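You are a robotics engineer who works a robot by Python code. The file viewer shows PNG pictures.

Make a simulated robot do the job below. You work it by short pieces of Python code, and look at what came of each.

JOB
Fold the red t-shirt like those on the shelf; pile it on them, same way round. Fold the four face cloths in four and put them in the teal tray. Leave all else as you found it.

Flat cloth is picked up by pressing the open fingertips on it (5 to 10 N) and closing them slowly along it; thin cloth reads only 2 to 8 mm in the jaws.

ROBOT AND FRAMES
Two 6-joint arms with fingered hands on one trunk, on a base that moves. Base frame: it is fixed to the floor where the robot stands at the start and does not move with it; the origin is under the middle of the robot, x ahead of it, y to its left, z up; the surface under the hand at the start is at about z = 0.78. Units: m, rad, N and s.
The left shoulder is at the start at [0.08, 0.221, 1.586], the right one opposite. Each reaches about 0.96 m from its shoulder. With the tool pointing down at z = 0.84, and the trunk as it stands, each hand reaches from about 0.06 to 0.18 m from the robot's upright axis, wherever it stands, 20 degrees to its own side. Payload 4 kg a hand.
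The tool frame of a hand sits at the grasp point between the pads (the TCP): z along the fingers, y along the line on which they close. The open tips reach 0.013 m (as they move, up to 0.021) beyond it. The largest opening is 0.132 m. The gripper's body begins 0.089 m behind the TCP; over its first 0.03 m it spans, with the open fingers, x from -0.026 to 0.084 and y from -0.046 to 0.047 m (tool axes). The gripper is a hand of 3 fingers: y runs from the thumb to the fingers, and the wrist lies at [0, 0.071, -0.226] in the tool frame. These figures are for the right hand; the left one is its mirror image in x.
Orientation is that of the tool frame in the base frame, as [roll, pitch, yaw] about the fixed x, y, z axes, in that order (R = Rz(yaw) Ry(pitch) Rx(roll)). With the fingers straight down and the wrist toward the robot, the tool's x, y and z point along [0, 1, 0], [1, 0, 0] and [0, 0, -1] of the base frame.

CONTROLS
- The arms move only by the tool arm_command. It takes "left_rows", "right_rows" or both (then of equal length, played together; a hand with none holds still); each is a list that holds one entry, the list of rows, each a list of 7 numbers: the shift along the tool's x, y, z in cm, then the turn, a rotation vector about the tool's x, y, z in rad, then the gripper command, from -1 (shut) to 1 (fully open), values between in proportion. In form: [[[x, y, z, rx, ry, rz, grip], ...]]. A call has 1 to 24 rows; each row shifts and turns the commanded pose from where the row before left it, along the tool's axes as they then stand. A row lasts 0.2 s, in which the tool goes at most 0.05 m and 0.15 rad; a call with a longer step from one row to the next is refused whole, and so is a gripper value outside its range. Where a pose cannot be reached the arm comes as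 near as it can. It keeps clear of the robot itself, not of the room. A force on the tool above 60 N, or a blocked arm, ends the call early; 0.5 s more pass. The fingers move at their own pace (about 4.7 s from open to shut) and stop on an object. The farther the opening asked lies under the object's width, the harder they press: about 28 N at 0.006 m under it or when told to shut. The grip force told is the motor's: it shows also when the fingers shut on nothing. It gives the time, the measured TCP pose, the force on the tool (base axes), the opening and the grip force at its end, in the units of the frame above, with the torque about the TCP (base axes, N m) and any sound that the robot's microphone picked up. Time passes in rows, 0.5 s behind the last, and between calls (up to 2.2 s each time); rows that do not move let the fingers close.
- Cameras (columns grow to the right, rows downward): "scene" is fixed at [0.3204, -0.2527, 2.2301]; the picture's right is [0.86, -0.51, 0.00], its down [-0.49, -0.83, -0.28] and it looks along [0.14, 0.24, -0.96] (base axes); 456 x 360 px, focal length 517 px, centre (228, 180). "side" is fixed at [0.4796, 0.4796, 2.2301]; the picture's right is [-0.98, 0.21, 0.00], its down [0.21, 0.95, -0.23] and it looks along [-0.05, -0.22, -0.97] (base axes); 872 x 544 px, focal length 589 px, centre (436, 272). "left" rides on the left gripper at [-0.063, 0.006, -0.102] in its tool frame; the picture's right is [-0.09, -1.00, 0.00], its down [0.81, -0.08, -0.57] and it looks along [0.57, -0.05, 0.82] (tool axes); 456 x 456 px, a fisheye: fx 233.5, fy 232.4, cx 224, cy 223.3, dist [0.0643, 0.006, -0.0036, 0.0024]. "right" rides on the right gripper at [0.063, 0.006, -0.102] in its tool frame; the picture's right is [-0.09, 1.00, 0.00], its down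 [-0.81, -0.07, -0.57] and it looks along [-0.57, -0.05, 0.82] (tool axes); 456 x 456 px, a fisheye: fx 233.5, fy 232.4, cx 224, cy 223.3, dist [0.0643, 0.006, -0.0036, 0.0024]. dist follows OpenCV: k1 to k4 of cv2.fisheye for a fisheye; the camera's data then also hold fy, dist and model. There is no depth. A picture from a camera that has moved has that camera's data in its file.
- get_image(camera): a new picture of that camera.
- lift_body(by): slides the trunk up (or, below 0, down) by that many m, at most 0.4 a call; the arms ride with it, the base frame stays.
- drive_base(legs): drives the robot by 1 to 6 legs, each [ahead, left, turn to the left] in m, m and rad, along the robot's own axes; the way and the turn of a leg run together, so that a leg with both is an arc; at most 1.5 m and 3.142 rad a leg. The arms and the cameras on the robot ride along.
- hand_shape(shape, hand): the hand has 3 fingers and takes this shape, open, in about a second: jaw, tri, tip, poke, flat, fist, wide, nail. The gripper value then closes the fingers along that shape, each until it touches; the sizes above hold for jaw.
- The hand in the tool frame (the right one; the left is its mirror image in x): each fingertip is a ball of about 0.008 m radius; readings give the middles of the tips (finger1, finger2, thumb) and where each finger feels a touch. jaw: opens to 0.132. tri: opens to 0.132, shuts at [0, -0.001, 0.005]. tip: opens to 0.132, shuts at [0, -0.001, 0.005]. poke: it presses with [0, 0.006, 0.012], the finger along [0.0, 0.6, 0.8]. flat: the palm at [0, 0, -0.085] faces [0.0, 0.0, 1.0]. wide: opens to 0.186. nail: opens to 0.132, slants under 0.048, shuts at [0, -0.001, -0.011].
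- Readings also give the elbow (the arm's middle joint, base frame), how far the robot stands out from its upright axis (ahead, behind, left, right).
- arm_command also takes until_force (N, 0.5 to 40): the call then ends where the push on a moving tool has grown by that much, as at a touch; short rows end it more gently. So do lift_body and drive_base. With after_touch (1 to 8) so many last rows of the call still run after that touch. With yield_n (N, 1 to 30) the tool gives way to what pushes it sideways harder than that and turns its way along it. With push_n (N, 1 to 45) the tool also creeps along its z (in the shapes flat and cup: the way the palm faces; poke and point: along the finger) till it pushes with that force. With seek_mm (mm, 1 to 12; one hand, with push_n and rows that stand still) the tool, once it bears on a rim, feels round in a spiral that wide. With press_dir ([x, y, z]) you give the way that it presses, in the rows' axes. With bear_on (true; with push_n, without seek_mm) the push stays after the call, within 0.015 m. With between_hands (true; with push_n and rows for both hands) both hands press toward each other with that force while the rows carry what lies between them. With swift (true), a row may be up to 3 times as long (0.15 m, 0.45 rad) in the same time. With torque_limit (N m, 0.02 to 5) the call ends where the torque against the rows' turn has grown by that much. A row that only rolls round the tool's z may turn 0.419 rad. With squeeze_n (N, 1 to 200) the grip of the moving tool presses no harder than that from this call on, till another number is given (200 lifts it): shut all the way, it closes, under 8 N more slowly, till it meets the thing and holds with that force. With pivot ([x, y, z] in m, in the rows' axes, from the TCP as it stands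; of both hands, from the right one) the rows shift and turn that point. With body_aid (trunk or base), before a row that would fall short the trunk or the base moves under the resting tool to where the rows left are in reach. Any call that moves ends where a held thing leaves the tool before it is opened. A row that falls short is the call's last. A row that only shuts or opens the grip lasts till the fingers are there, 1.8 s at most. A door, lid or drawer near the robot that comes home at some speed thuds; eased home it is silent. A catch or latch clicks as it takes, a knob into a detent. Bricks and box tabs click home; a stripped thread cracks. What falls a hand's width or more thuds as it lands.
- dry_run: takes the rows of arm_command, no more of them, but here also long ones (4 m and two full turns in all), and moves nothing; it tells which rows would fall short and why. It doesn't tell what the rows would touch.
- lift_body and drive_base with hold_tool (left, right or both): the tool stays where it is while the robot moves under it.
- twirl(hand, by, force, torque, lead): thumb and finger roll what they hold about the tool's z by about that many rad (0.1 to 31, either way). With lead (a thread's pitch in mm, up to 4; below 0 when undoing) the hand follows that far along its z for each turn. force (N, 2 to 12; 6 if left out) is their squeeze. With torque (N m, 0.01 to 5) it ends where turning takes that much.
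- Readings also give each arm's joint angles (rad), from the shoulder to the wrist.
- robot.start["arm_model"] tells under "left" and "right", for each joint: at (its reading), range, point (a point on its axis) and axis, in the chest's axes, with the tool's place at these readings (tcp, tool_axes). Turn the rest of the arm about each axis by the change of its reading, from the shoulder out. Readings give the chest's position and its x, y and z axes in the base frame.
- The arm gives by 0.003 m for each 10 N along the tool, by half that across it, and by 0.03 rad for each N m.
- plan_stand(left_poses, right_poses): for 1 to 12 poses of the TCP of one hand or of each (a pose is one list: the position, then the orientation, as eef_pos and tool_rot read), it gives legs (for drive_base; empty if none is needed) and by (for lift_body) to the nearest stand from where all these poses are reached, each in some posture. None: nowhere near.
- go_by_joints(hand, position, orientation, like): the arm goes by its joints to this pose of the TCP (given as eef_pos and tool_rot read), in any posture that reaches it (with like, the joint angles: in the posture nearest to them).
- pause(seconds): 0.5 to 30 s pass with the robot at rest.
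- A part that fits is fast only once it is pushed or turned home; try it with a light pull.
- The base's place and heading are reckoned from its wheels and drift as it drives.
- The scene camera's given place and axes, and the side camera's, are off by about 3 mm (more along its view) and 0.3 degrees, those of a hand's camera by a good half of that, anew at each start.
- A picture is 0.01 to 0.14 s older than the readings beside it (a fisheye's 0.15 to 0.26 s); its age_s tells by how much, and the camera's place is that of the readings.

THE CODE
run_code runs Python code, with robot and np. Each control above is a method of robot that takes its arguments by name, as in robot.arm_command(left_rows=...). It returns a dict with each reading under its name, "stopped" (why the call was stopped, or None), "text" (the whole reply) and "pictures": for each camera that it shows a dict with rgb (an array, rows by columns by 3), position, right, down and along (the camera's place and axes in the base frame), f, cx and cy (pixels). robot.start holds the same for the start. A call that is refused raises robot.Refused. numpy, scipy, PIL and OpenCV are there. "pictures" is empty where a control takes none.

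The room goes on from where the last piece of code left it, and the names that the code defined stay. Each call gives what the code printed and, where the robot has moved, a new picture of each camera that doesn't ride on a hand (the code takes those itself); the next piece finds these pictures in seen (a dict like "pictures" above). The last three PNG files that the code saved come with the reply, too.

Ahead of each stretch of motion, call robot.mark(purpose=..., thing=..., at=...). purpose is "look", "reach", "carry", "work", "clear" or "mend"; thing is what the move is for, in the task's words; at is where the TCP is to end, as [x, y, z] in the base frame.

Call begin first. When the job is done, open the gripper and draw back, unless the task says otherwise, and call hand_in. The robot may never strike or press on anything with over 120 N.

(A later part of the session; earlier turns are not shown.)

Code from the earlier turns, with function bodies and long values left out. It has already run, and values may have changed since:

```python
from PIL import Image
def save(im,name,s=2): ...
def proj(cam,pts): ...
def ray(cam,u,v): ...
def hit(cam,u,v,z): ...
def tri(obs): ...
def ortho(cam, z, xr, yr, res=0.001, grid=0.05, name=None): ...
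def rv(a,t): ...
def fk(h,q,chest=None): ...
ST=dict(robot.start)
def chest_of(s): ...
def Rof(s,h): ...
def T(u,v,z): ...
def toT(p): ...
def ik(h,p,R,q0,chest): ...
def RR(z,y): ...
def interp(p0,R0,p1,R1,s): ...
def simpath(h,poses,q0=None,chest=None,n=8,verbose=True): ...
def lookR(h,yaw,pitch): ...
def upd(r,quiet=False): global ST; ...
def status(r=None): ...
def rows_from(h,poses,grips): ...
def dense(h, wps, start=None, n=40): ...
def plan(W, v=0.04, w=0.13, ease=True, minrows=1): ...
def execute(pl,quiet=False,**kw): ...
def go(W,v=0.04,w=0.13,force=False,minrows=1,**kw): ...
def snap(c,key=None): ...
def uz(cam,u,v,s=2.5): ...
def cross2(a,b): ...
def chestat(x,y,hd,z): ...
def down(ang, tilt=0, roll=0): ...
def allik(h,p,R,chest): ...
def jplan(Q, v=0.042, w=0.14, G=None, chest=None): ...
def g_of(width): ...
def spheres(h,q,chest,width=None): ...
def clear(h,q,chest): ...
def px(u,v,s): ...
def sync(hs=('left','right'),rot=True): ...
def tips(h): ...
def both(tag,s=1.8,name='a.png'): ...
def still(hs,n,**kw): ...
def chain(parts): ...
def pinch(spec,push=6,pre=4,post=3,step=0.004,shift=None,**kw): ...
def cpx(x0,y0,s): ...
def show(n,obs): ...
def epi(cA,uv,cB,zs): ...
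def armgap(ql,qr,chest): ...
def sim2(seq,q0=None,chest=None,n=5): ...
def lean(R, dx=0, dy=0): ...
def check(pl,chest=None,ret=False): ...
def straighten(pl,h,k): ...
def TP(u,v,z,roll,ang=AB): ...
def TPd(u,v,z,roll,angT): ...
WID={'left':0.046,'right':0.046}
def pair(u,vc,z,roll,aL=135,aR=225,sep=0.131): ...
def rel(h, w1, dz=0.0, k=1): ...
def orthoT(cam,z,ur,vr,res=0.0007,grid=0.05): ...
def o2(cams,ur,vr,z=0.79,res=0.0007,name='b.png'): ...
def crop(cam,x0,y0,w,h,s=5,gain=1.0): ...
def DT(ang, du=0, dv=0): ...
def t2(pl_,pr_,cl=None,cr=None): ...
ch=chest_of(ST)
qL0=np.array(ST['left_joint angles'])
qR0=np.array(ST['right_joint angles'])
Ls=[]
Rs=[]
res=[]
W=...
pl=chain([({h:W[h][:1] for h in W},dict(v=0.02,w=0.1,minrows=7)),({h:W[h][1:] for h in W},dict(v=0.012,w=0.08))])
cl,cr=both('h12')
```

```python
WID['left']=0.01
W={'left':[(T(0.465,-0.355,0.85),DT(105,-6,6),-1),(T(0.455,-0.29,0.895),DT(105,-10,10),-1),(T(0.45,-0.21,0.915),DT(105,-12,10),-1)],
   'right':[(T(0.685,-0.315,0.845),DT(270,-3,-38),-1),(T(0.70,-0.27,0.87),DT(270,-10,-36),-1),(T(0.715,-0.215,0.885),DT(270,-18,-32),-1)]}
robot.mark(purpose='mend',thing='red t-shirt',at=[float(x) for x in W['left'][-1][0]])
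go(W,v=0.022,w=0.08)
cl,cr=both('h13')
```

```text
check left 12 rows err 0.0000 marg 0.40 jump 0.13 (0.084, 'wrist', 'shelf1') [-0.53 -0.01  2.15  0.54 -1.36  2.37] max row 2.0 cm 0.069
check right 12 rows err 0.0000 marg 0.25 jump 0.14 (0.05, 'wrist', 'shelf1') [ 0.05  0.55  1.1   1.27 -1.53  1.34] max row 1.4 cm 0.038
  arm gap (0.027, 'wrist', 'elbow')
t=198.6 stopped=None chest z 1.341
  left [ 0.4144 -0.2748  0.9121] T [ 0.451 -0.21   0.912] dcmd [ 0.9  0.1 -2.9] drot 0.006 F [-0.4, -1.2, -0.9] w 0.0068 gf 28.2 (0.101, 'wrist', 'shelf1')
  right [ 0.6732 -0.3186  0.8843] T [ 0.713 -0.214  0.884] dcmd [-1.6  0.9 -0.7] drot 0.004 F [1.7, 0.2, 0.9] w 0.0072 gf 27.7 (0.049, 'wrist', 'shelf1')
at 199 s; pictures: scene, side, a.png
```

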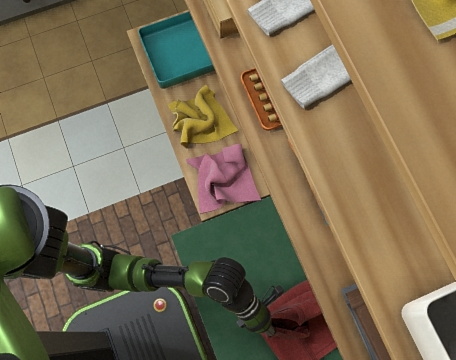

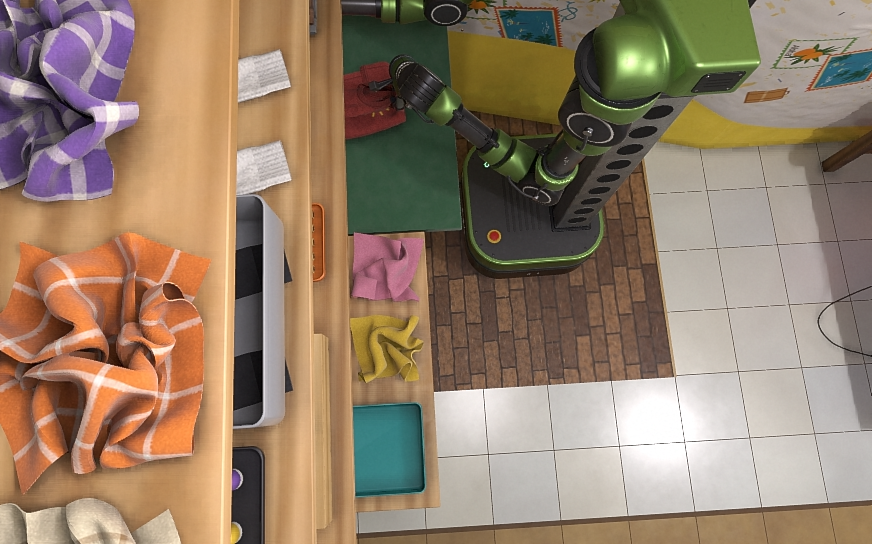

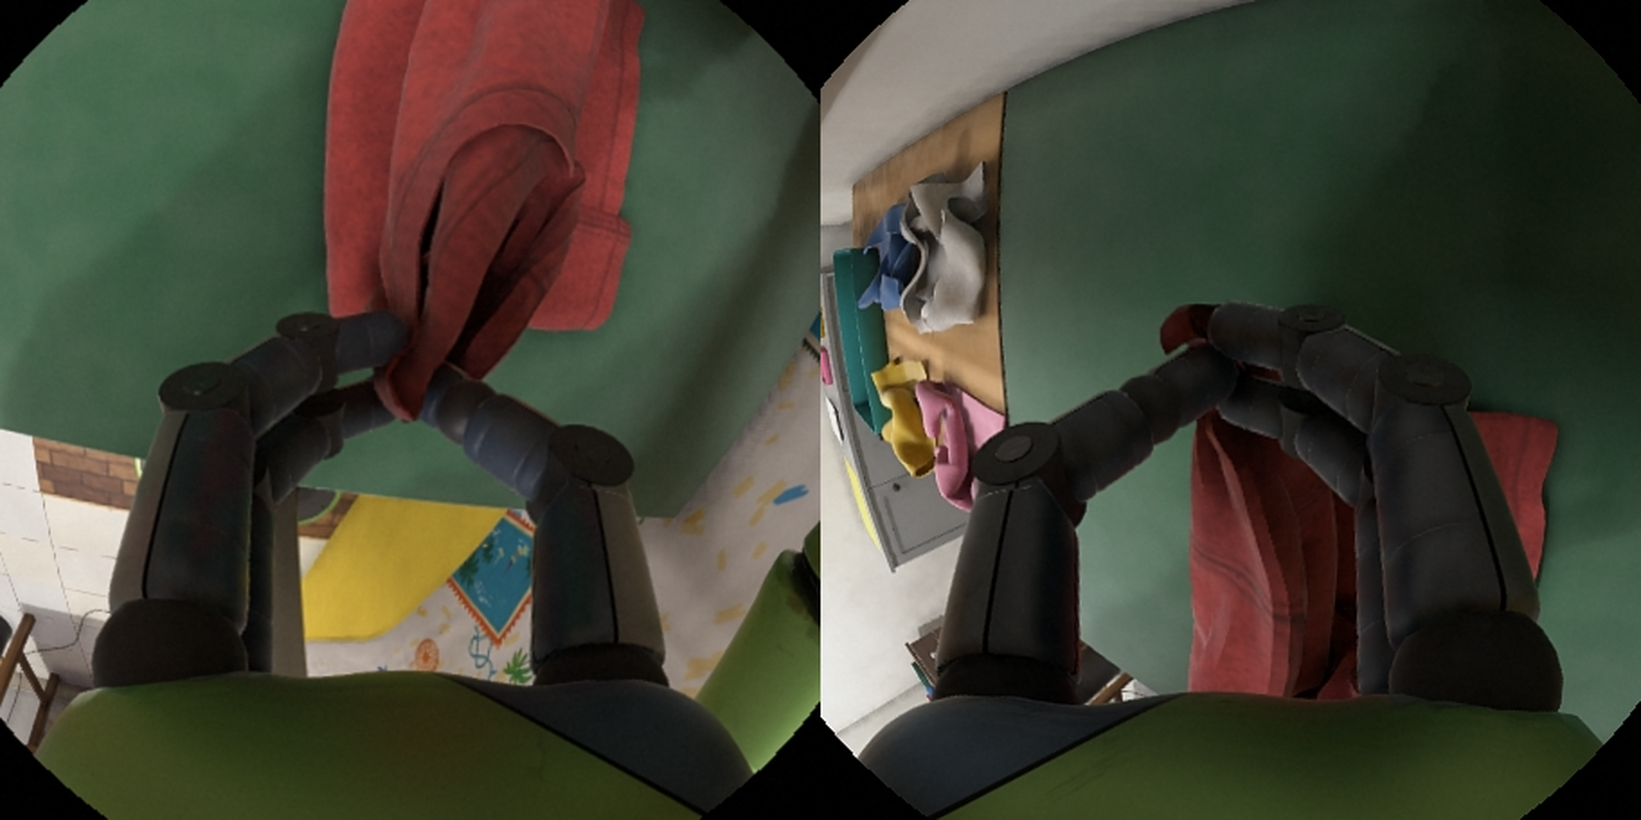

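```python
o2([cl,cr],(0.38,0.80),(-0.44,-0.10),z=0.786,res=0.0005)
```

```text
at 199 s; pictures: b.png
```

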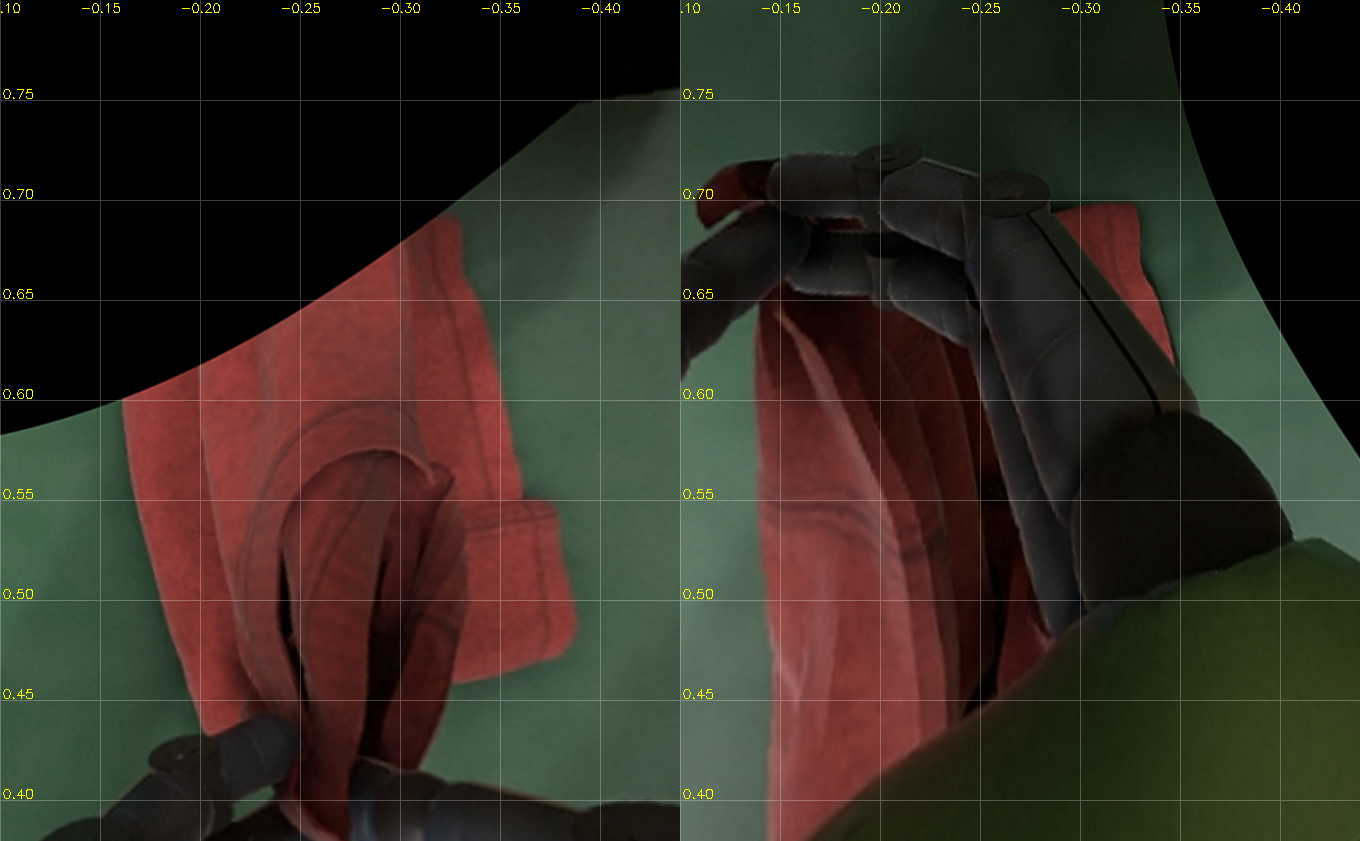

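```python
W={'left':[(T(0.425,-0.08,0.897),DT(106,-10,10),-1),(T(0.408,0.0,0.85),DT(108,-8,10),-1),(T(0.402,0.029,0.808),DT(108,-6,10),-1)],
   'right':[(T(0.70,-0.09,0.875),DT(272,-18,-26),-1),(T(0.69,-0.015,0.838),DT(274,-16,-18),-1),(T(0.686,0.010,0.808),DT(276,-14,-12),-1)]}
robot.mark(purpose='mend',thing='red t-shirt',at=[float(x) for x in W['left'][-1][0]])
go(W,v=0.022,w=0.08)
cl,cr=both('h14')
```

```text
check left 14 rows err 0.0000 marg 0.29 jump 0.07 (0.096, 'palm', 'table') [ 0.24 -0.27  2.09  0.89 -1.65  1.76] max row 2.1 cm 0.015
check right 14 rows err 0.0000 marg 0.49 jump 0.09 (0.043, 'wrist', 'shelf1') [-0.45  0.71  0.76  0.86 -1.07  1.52] max row 2.0 cm 0.047
  arm gap (0.081, 'fing', 'elbow')
t=202.9 stopped=None chest z 1.341
  left [ 0.4035 -0.0316  0.8056] T [0.404 0.029 0.806] dcmd [ 1.7 -0.2 -2.4] drot 0.009 F [-0.7, -1.2, -0.1] w 0.0068 gf 28.4 (0.094, 'palm', 'table')
  right [ 0.6788 -0.0923  0.8073] T [0.685 0.01  0.807] dcmd [-1.   0.4 -0.7] drot 0.002 F [1.3, 0.4, 0.4] w 0.0068 gf 27.7 (0.072, 'wrist', 'shelf1')
at 203 s; pictures: scene, side, a.png
```

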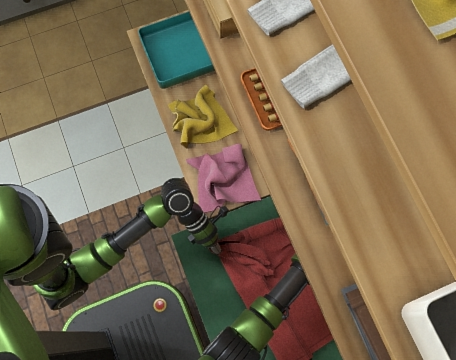

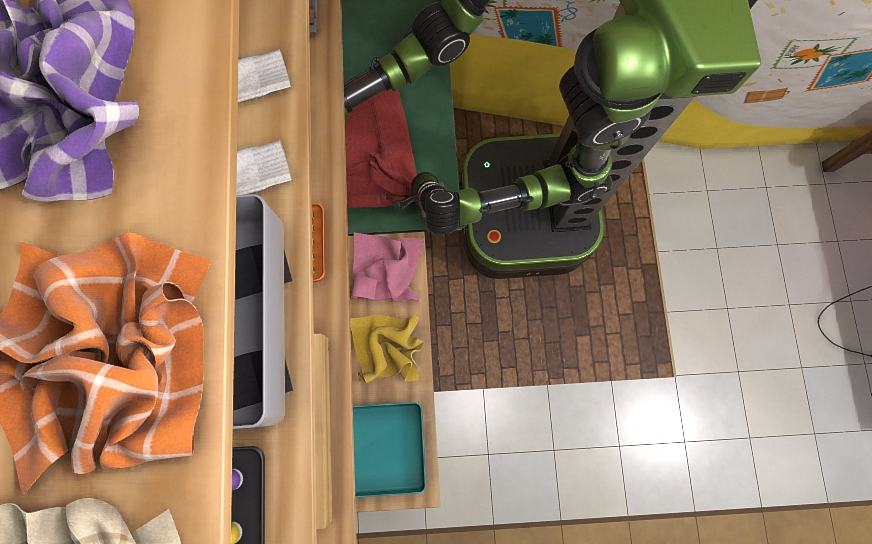

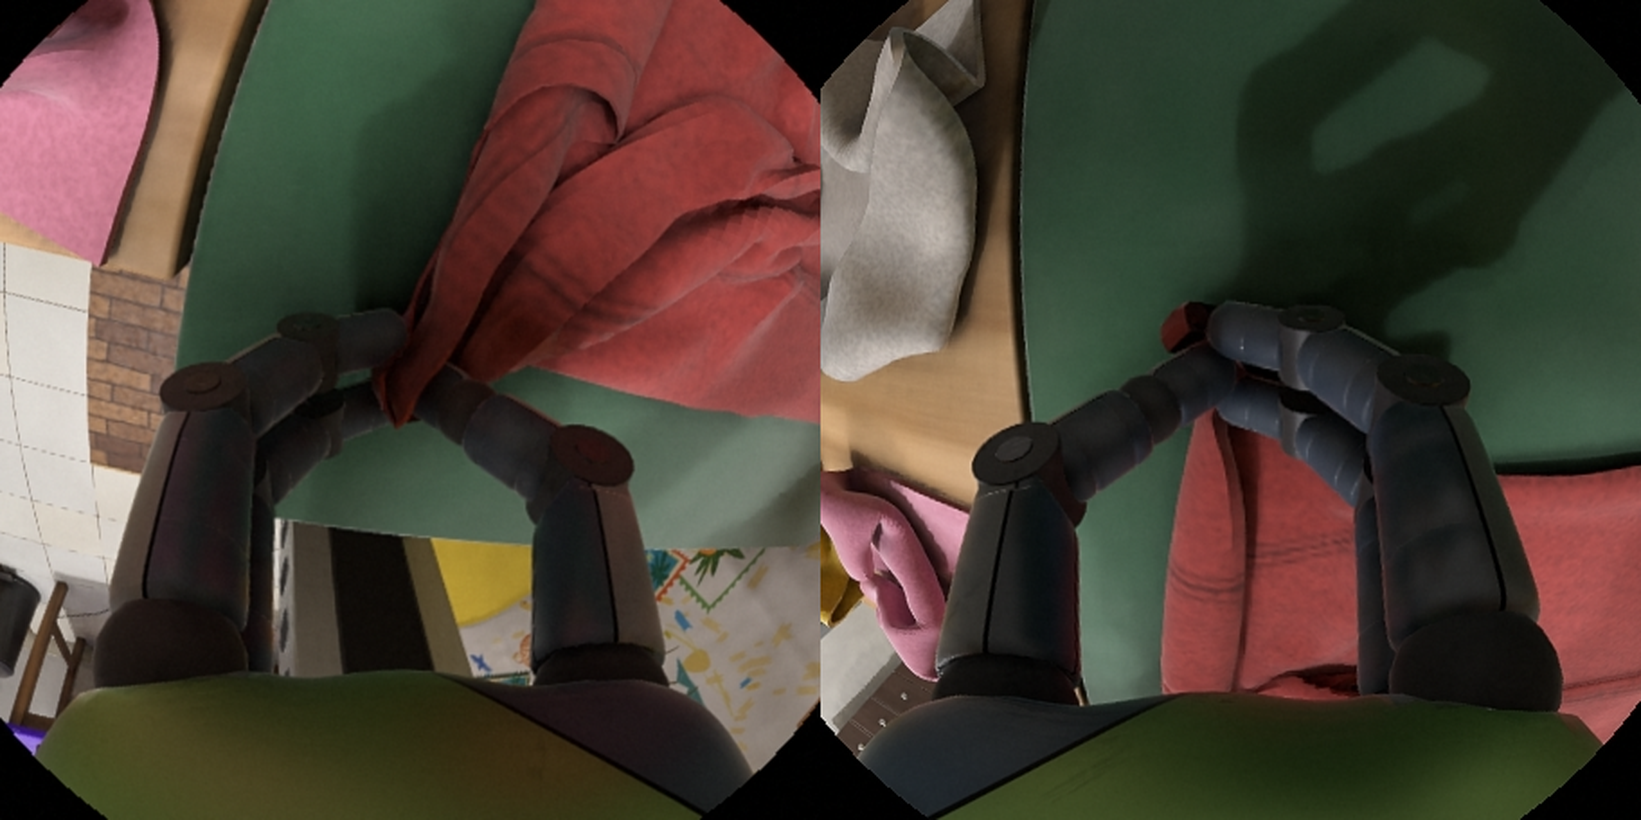

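```python
s=snap('side','s2'); s2=snap('scene','c2')
Image.fromarray(np.hstack([orthoT(s,0.787,(0.33,0.73),(-0.42,0.12),0.0007),orthoT(s2,0.787,(0.33,0.73),(-0.42,0.12),0.0007)])).save('a.png')
o2([cl,cr],(0.33,0.78),(-0.42,0.12),z=0.788,res=0.0007)
```

```text
at 203 s; pictures: a.png, b.png
```

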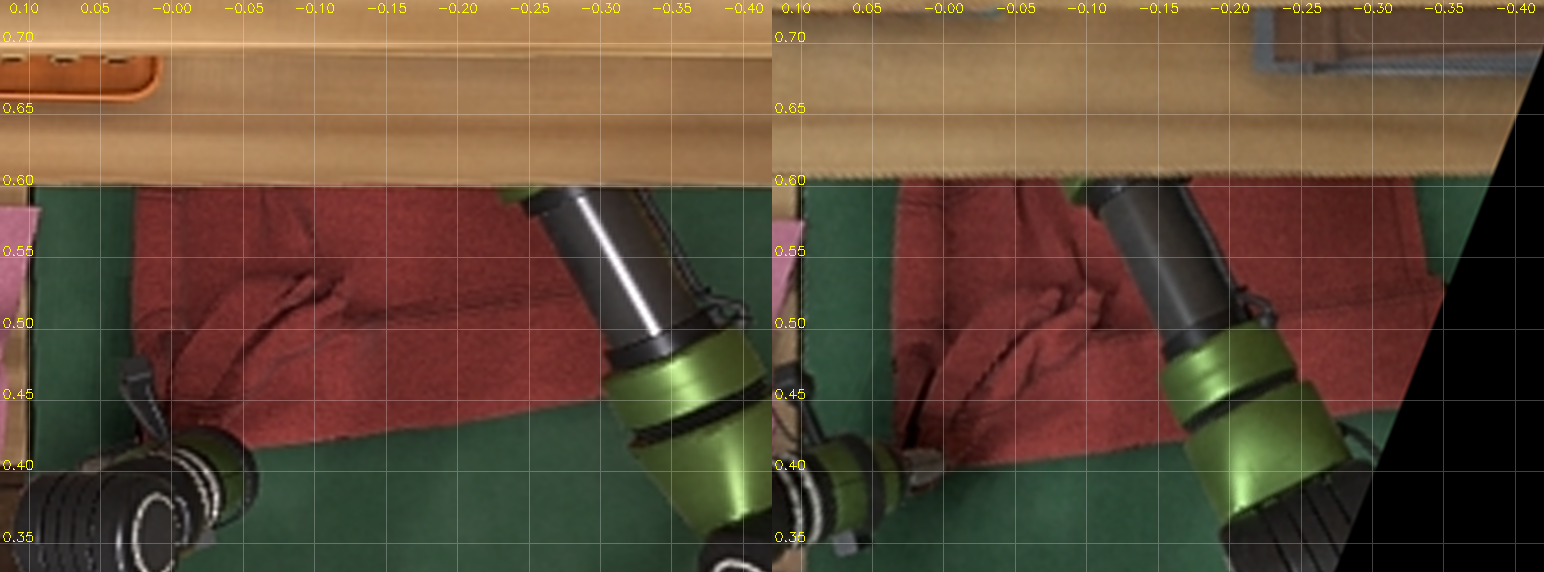

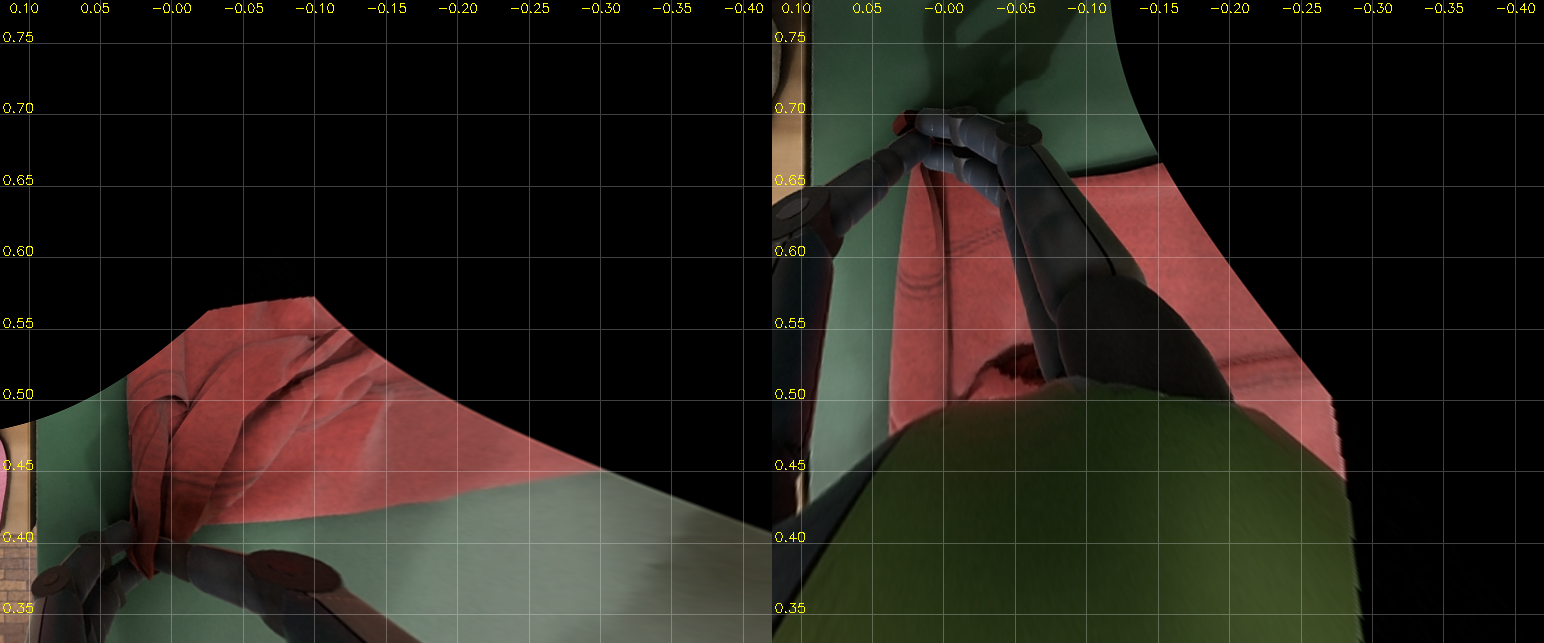

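```python
ax=T(-0.17,0.985,0)-T(0,0,0)
L1=rel('left',0.035,-0.002,k=1); R1=rel('right',0.035,-0.001,k=-1)
W1={'left':[L1],'right':[R1]}
W2={'left':[(L1[0]+ax*0.04+[0,0,-0.003],DT(108,-4,0),L1[2])],'right':[(R1[0]+ax*0.045+[0,0,0.0],R1[1],R1[2])]}
W3={'left':[(L1[0]+ax*0.045+[0,0,0.035],DT(106,-8,2),g_of(0.035)),(T(0.50,0.0,0.90),DT(98,-28,10),g_of(0.06))],
    'right':[(R1[0]+ax*0.045+[0,0,0.04],DT(274,-18,-14),g_of(0.035)),(T(0.64,-0.20,0.89),DT(250,-28,-18),g_of(0.05))]}
WID['left']=0.05;WID['right']=0.05
pl=chain([(W1,dict(minrows=7)),(W2,dict(v=0.012)),(W3,dict(v=0.035))])
ok=check(pl)
if ok:
    robot.mark(purpose='clear',thing='red t-shirt',at=[float(x) for x in W3['left'][-1][0]])
    execute(pl); cl,cr=both('h15'); o2([cl,cr],(0.33,0.78),(-0.42,0.12),z=0.788,res=0.0007)
```

```text
check left 22 rows err 0.0000 marg 0.22 jump 0.06 (0.09, 'palm', 'table') [ 0.12 -0.15  2.18  0.93 -1.56  1.58] max row 2.5 cm 0.067
check right 22 rows err 0.0000 marg 0.52 jump 0.23 (0.032, 'wrist', 'shelf1') [-0.08  0.16  1.73  0.97 -1.18  1.75] max row 3.5 cm 0.058
  arm gap (0.148, 'fing', 'palm')
t=207.9 stopped=None chest z 1.341
  left [ 0.4968 -0.0761  0.8973] T [ 0.503 -0.001  0.897] dcmd [ 2.4 -1.3 -2.7] drot 0.010 F [-0.9, -2.0, -1.7] w 0.0598 gf 0.1 (0.104, 'wrist', 'shelf1')
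  right [ 0.6027 -0.2932  0.8894] T [ 0.64  -0.2    0.889] dcmd [-0.2  0.3 -0.6] drot 0.006 F [1.7, 1.1, -0.1] w 0.0493 gf 0.1 (0.033, 'wrist', 'shelf1')
at 208 s; pictures: scene, side, a.png, b.png
```

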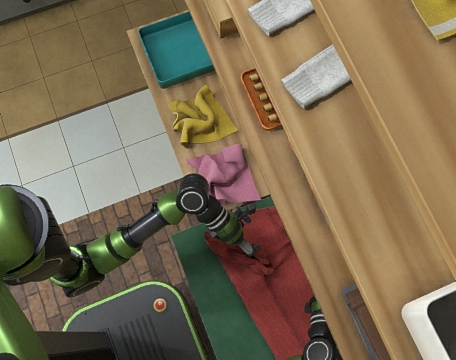

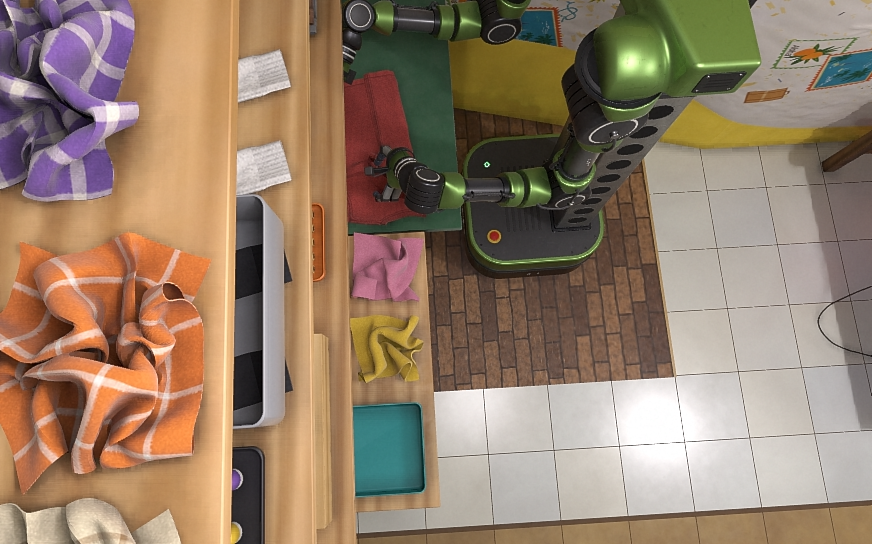

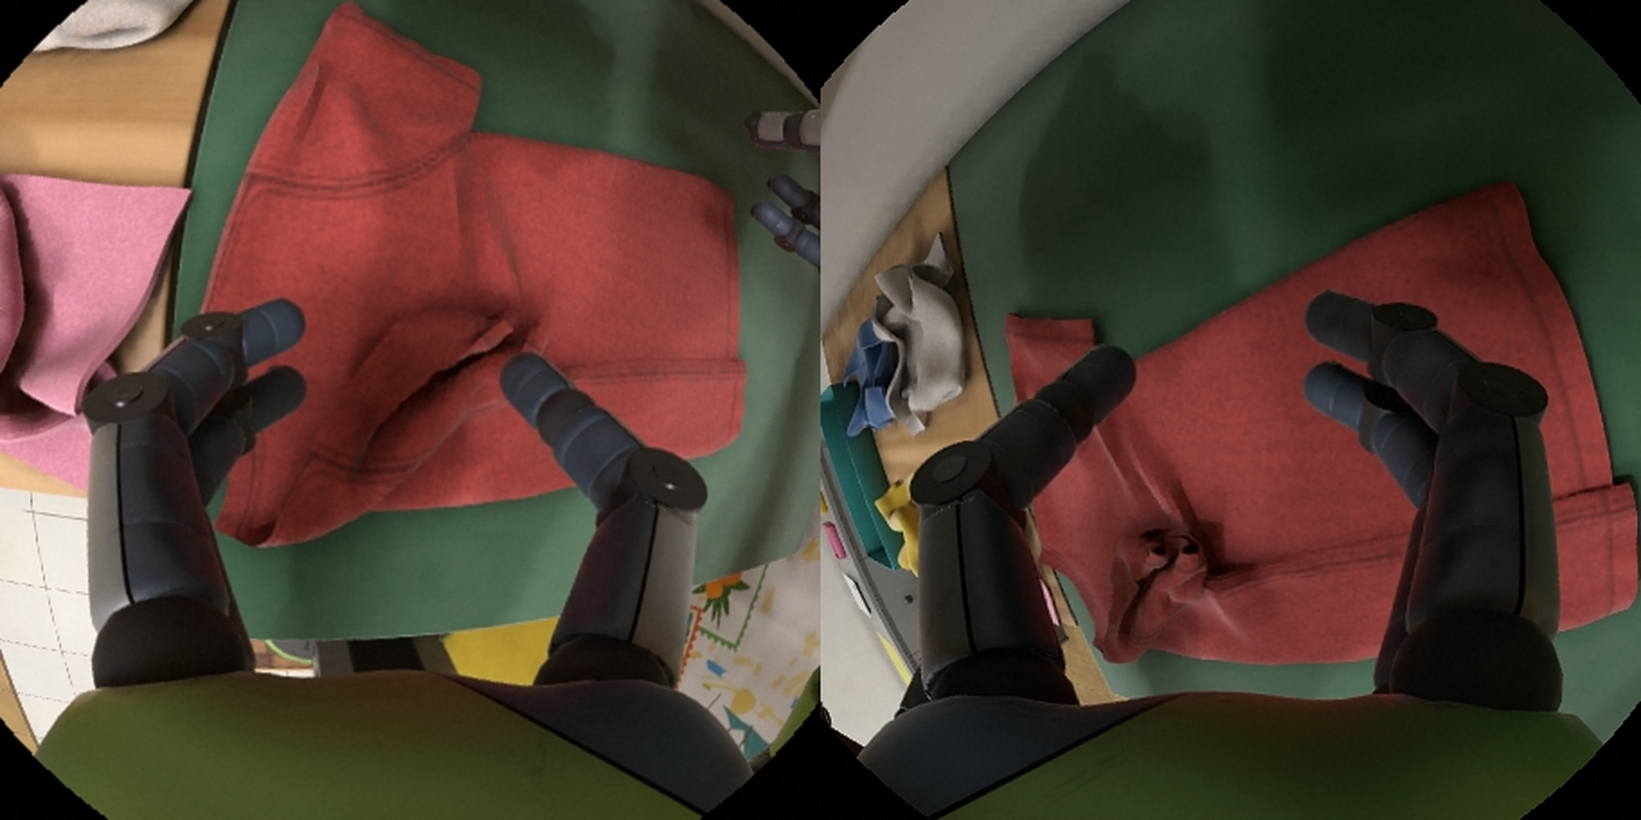

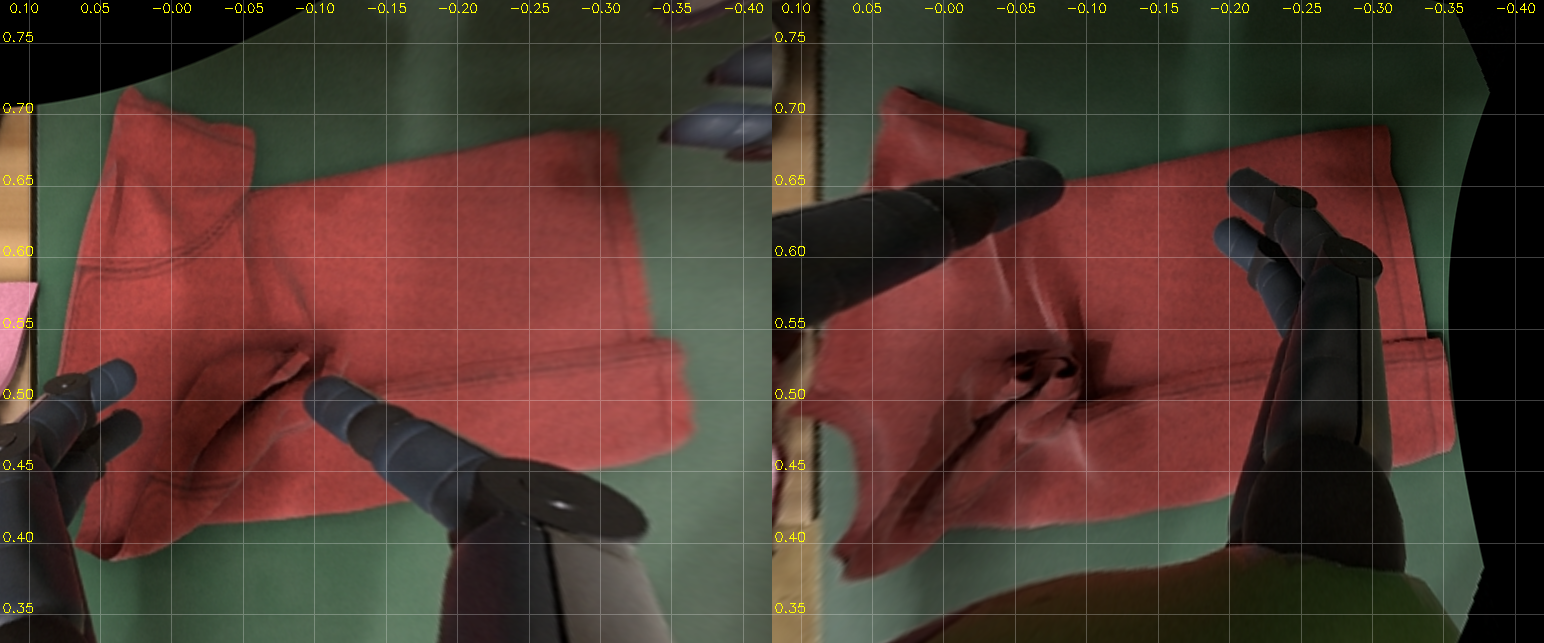

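```python
accL=np.mean([np.asarray(snap('left','tmp')['rgb']).astype(np.float32) for i in range(3)],0); accR=np.mean([np.asarray(snap('right','tmp')['rgb']).astype(np.float32) for i in range(3)],0)
a=dict(cl);a['rgb']=accL;b=dict(cr);b['rgb']=accR
Image.fromarray(np.hstack([crop(a,150,150,160,160,5,1.6),crop(b,135,270,100,100,8,1.8)])).save('a.png')
Image.fromarray(orthoT(seen['scene'],0.80,(0.36,0.62),(-0.2,0.1),0.0004)).save('b.png')
```

```text
at 208 s; pictures: a.png, b.png
```

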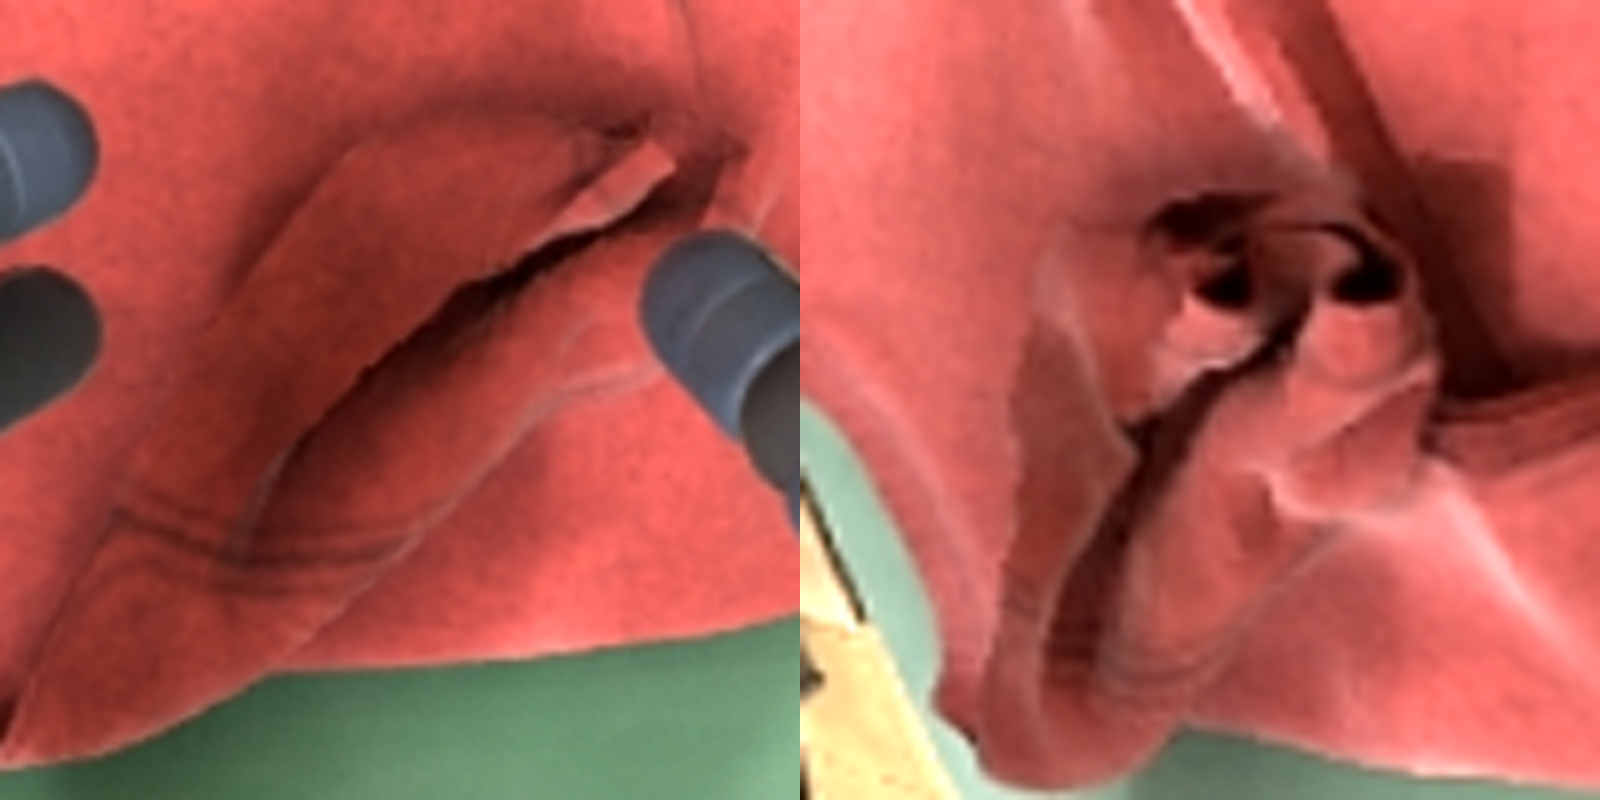

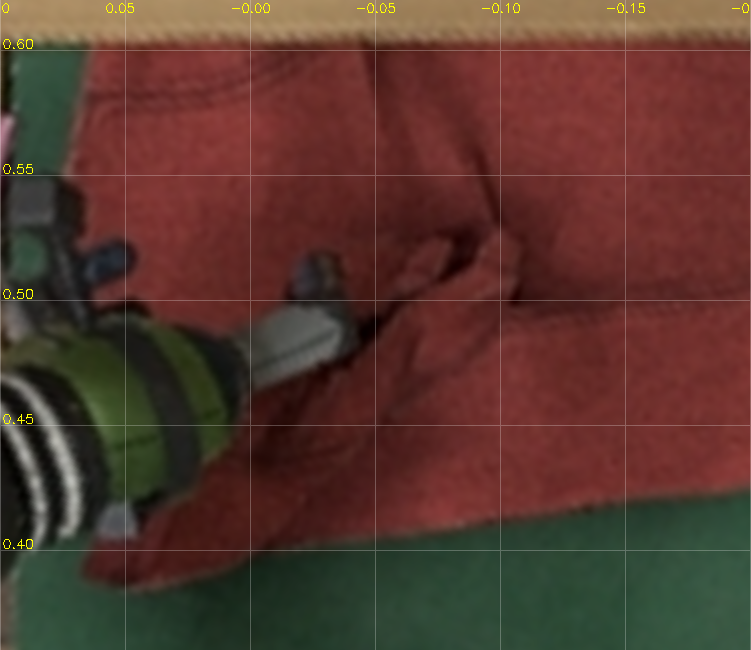

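```python
for n,pa,pb in [('cuff crest',(150+662/5,150+158/5),(135+(1215-800)/8,270+308/8)),('kink',(150+460/5,150+283/5),(135+(1137-800)/8,270+457/8)),('valley seam',(150+240/5,150+555/5),(135+(1065-800)/8,270+660/8)),('left kink',(150+350/5,150+150/5),(135+(1060-800)/8,270+240/8))]:
    X,e=tri([(cl,*pa),(cr,*pb)]); print(n,np.round(toT(X),3),e)
Image.fromarray(orthoT(a,0.80,(0.40,0.60),(-0.16,0.06),0.0003,grid=0.02)).save('b.png')
```

```text
cuff crest [ 0.529 -0.079  0.813] [array([-0.2, -0.6]), array([0.3, 0.5])]
kink [ 0.498 -0.045  0.808] [array([0.9, 2.3]), array([-0.8, -1.5])]
valley seam [ 0.445 -0.007  0.81 ] [array([0.1, 0.3]), array([-0.1, -0.2])]
left kink [ 0.523 -0.024  0.788] [array([-0.4, -1.1]), array([0.4, 0.7])]
at 208 s; pictures: b.png
```

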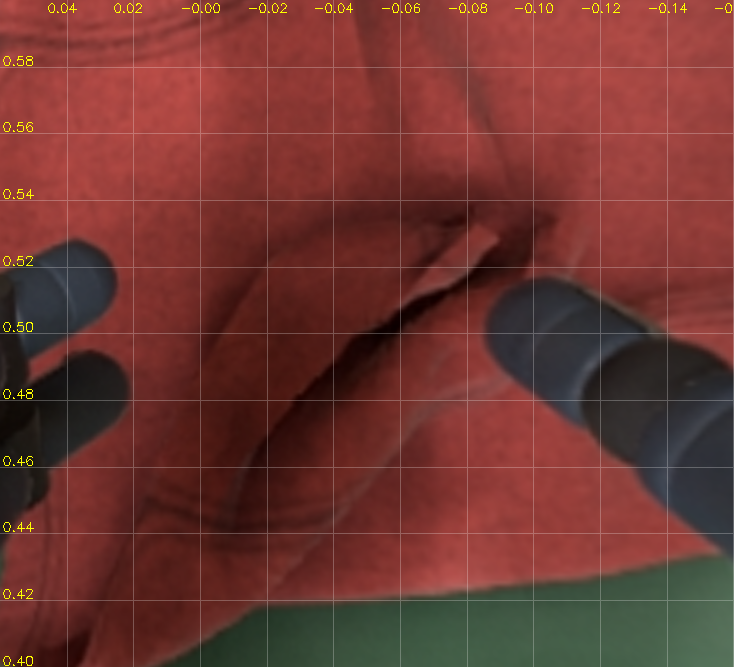

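```python
seq=[{'left':(T(0.475,-0.075,0.85),DT(68,-14,0)),'right':(T(0.645,-0.24,0.88),DT(228,-22,-12))},
 {'left':(T(0.487,-0.072,0.808),DT(64,-10,0))},
 {'left':(T(0.555,-0.005,0.805),DT(64,-10,0)),'right':(T(0.66,-0.28,0.85),DT(210,-8,-4))},
 {'left':(T(0.62,0.02,0.86),DT(74,-22,4)),'right':(T(0.672,-0.283,0.83),DT(203,2,0))},
 {'left':(T(0.683,0.025,0.806),DT(76,-4,6)),'right':(T(0.672,-0.283,0.803),DT(203,3,0))}]
WID['left']=0.04;WID['right']=0.05
q=sim2(seq)
```

```text
err 0.0000 marg 0.17 jump 0.10 (0.028, 'wrist', 'shelf1', 'right') (0.131, 'cam', 'palm') [-0.22 -0.    2.    0.66 -1.84  1.55] [-0.07  0.15  1.77  0.72 -1.04  2.21]
err 0.0000 marg 0.16 jump 0.04 (0.06, 'wrist', 'shelf1', 'left') (0.129, 'cam', 'palm') [-0.2   0.05  1.82  0.66 -1.85  1.45] [-0.07  0.15  1.77  0.72 -1.04  2.21]
err 0.0000 marg 0.10 jump 0.10 (0.019, 'wrist', 'shelf1', 'right') (0.142, 'cam', 'fing') [-0.03  0.21  1.62  0.66 -1.91  1.28] [-0.08  0.27  1.62  0.36 -1.11  2.68]
err 0.0000 marg 0.12 jump 0.05 (0.009, 'wrist', 'shelf1', 'left') (0.209, 'cam', 'palm') [ 0.07  0.26  1.67  0.76 -1.78  1.28] [-0.11  0.4   1.41  0.2  -1.18  2.85]
err 0.0000 marg 0.15 jump 0.20 (0.017, 'wrist', 'shelf1', 'left') (0.214, 'fing', 'fing') [ 0.07  0.64  0.92  0.77 -1.73  1.27] [-0.11  0.41  1.33  0.2  -1.12  2.84]
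at 208 s; pictures: none, as the robot has not moved
```

```python
g2=g_of(0.02); g4=g_of(0.04); g5=g_of(0.048)
Wa={'left':[(T(0.475,-0.075,0.85),DT(68,-14,0),g2),(T(0.487,-0.072,0.808),DT(64,-10,0),g2)],
    'right':[(T(0.645,-0.24,0.875),DT(230,-22,-12),g5),(T(0.65,-0.26,0.86),DT(220,-16,-8),g5)]}
Wb={'left':[(T(0.555,-0.005,0.805),DT(64,-10,0),g2)],'right':[(T(0.66,-0.28,0.845),DT(210,-8,-4),g5)]}
Wc={'left':[(T(0.585,0.008,0.835),DT(70,-18,2),g4),(T(0.66,0.022,0.842),DT(75,-22,6),g4)],'right':[(T(0.665,-0.282,0.838),DT(206,-4,-2),g5),(T(0.67,-0.283,0.83),DT(203,0,0),g5)]}
pl=chain([(Wa,dict(v=0.03)),(Wb,dict(v=0.014)),(Wc,dict(v=0.025))])
if check(pl):
    robot.mark(purpose='work',thing='red t-shirt',at=[float(x) for x in Wc['left'][-1][0]])
    execute(pl); cl,cr=both('h16'); o2([cl,cr],(0.33,0.78),(-0.42,0.12),z=0.786,res=0.0007)
```

```text
check left 22 rows err 0.0000 marg 0.10 jump 0.09 (0.027, 'wrist', 'shelf1') [ 0.08  0.36  1.46  0.79 -1.7   1.21] max row 2.4 cm 0.116
check right 22 rows err 0.0000 marg 0.15 jump 0.13 (0.024, 'wrist', 'shelf1') [-0.11  0.37  1.45  0.19 -1.15  2.85] max row 1.3 cm 0.116
  arm gap (0.133, 'cam', 'palm')
t=212.8 stopped=None chest z 1.341
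  left [ 0.6575 -0.078   0.8386] T [0.662 0.021 0.839] dcmd [ 1.6 -1.1 -3.4] drot 0.005 F [-0.8, -1.9, -1.7] w 0.041 gf 0.1 (0.033, 'wrist', 'shelf1')
  right [ 0.6195 -0.3797  0.8296] T [ 0.669 -0.283  0.83 ] dcmd [-0.6  0.3 -0.4] drot 0.003 F [-0.3, 0.0, 0.1] w 0.0482 gf 0.1 (0.024, 'wrist', 'shelf1')
at 213 s; pictures: scene, side, a.png, b.png
```

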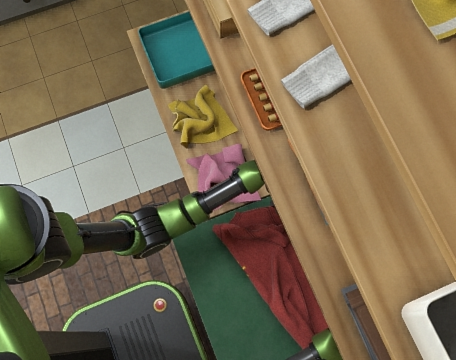

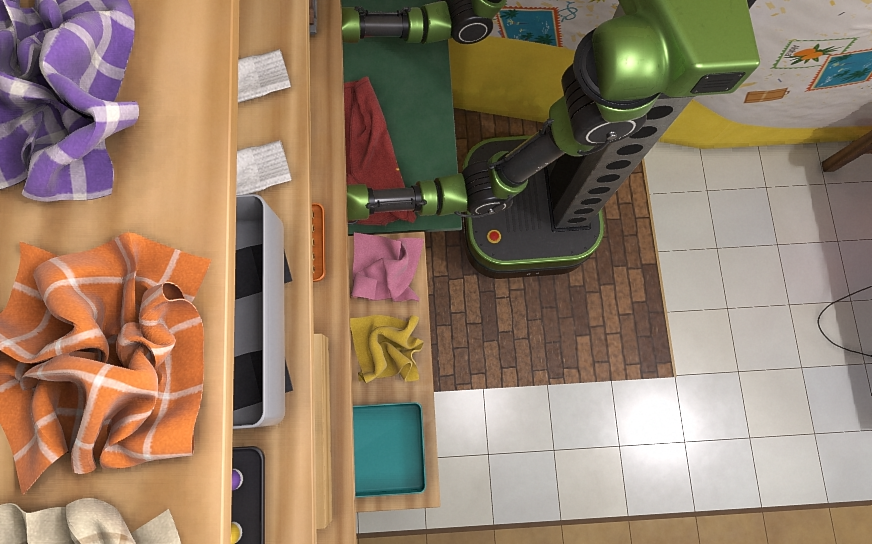

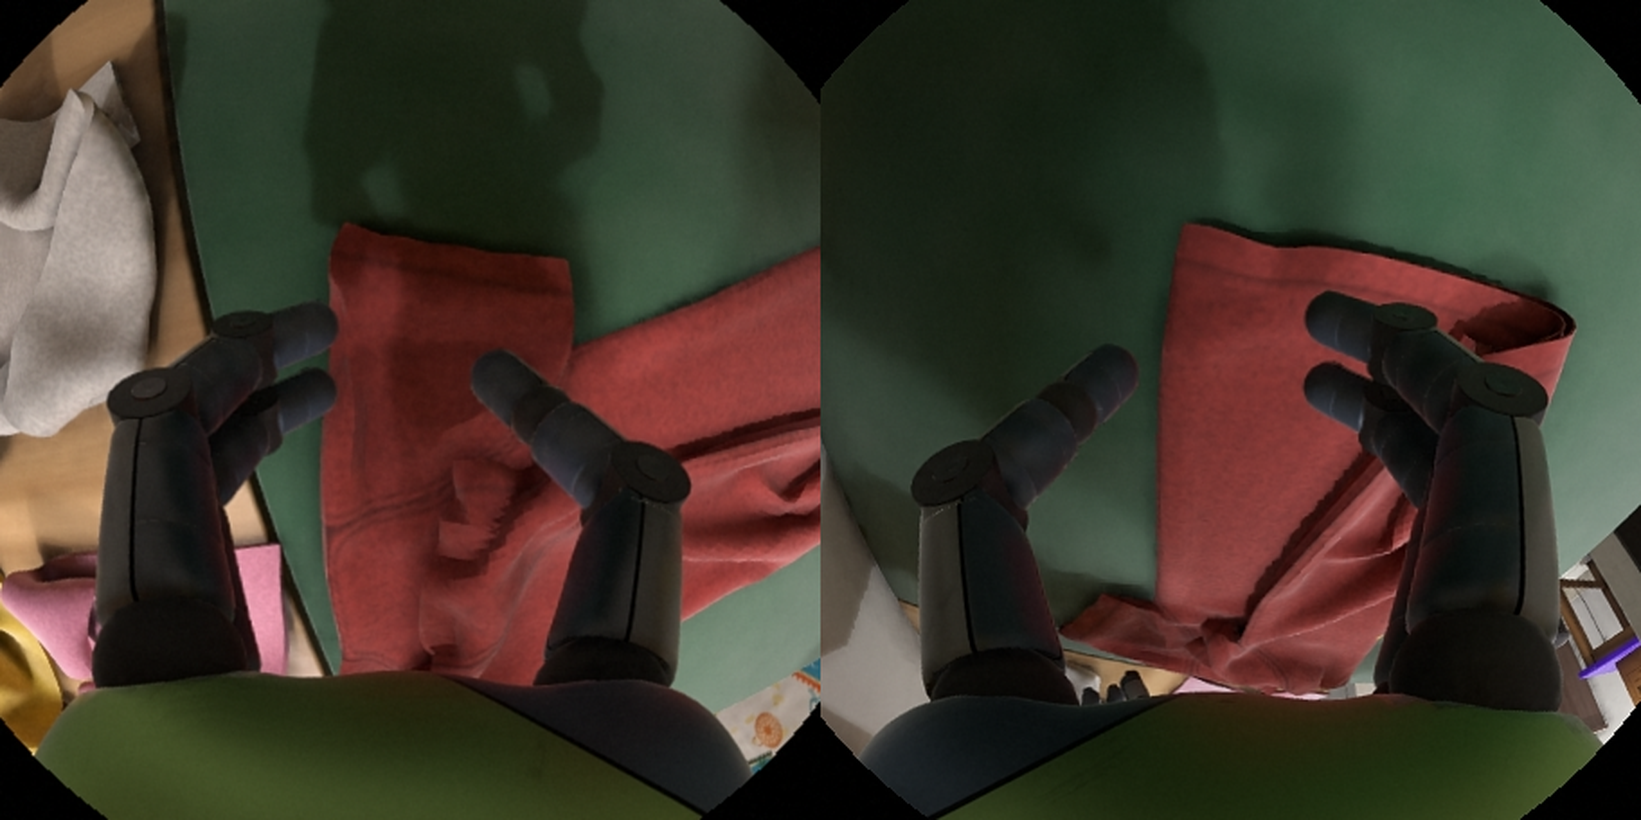

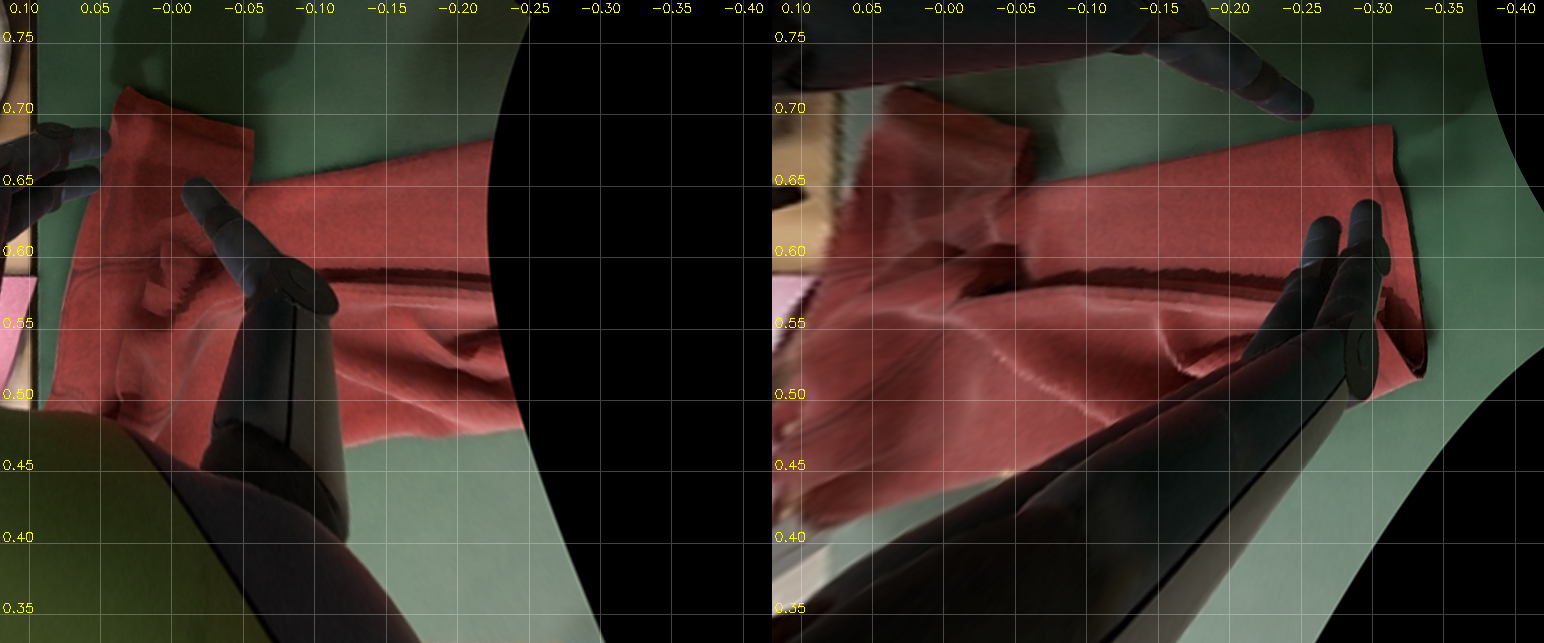

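```python
s=snap('side','s3'); s2=snap('scene','c3')
A=orthoT(s,0.787,(0.33,0.63),(-0.40,0.12),0.0005); B=orthoT(s2,0.787,(0.33,0.63),(-0.40,0.12),0.0005)
Image.fromarray(np.clip(np.vstack([A,B]).astype(float)*1.5,0,255).astype(np.uint8)).save('a.png')
```

```text
at 213 s; pictures: a.png
```

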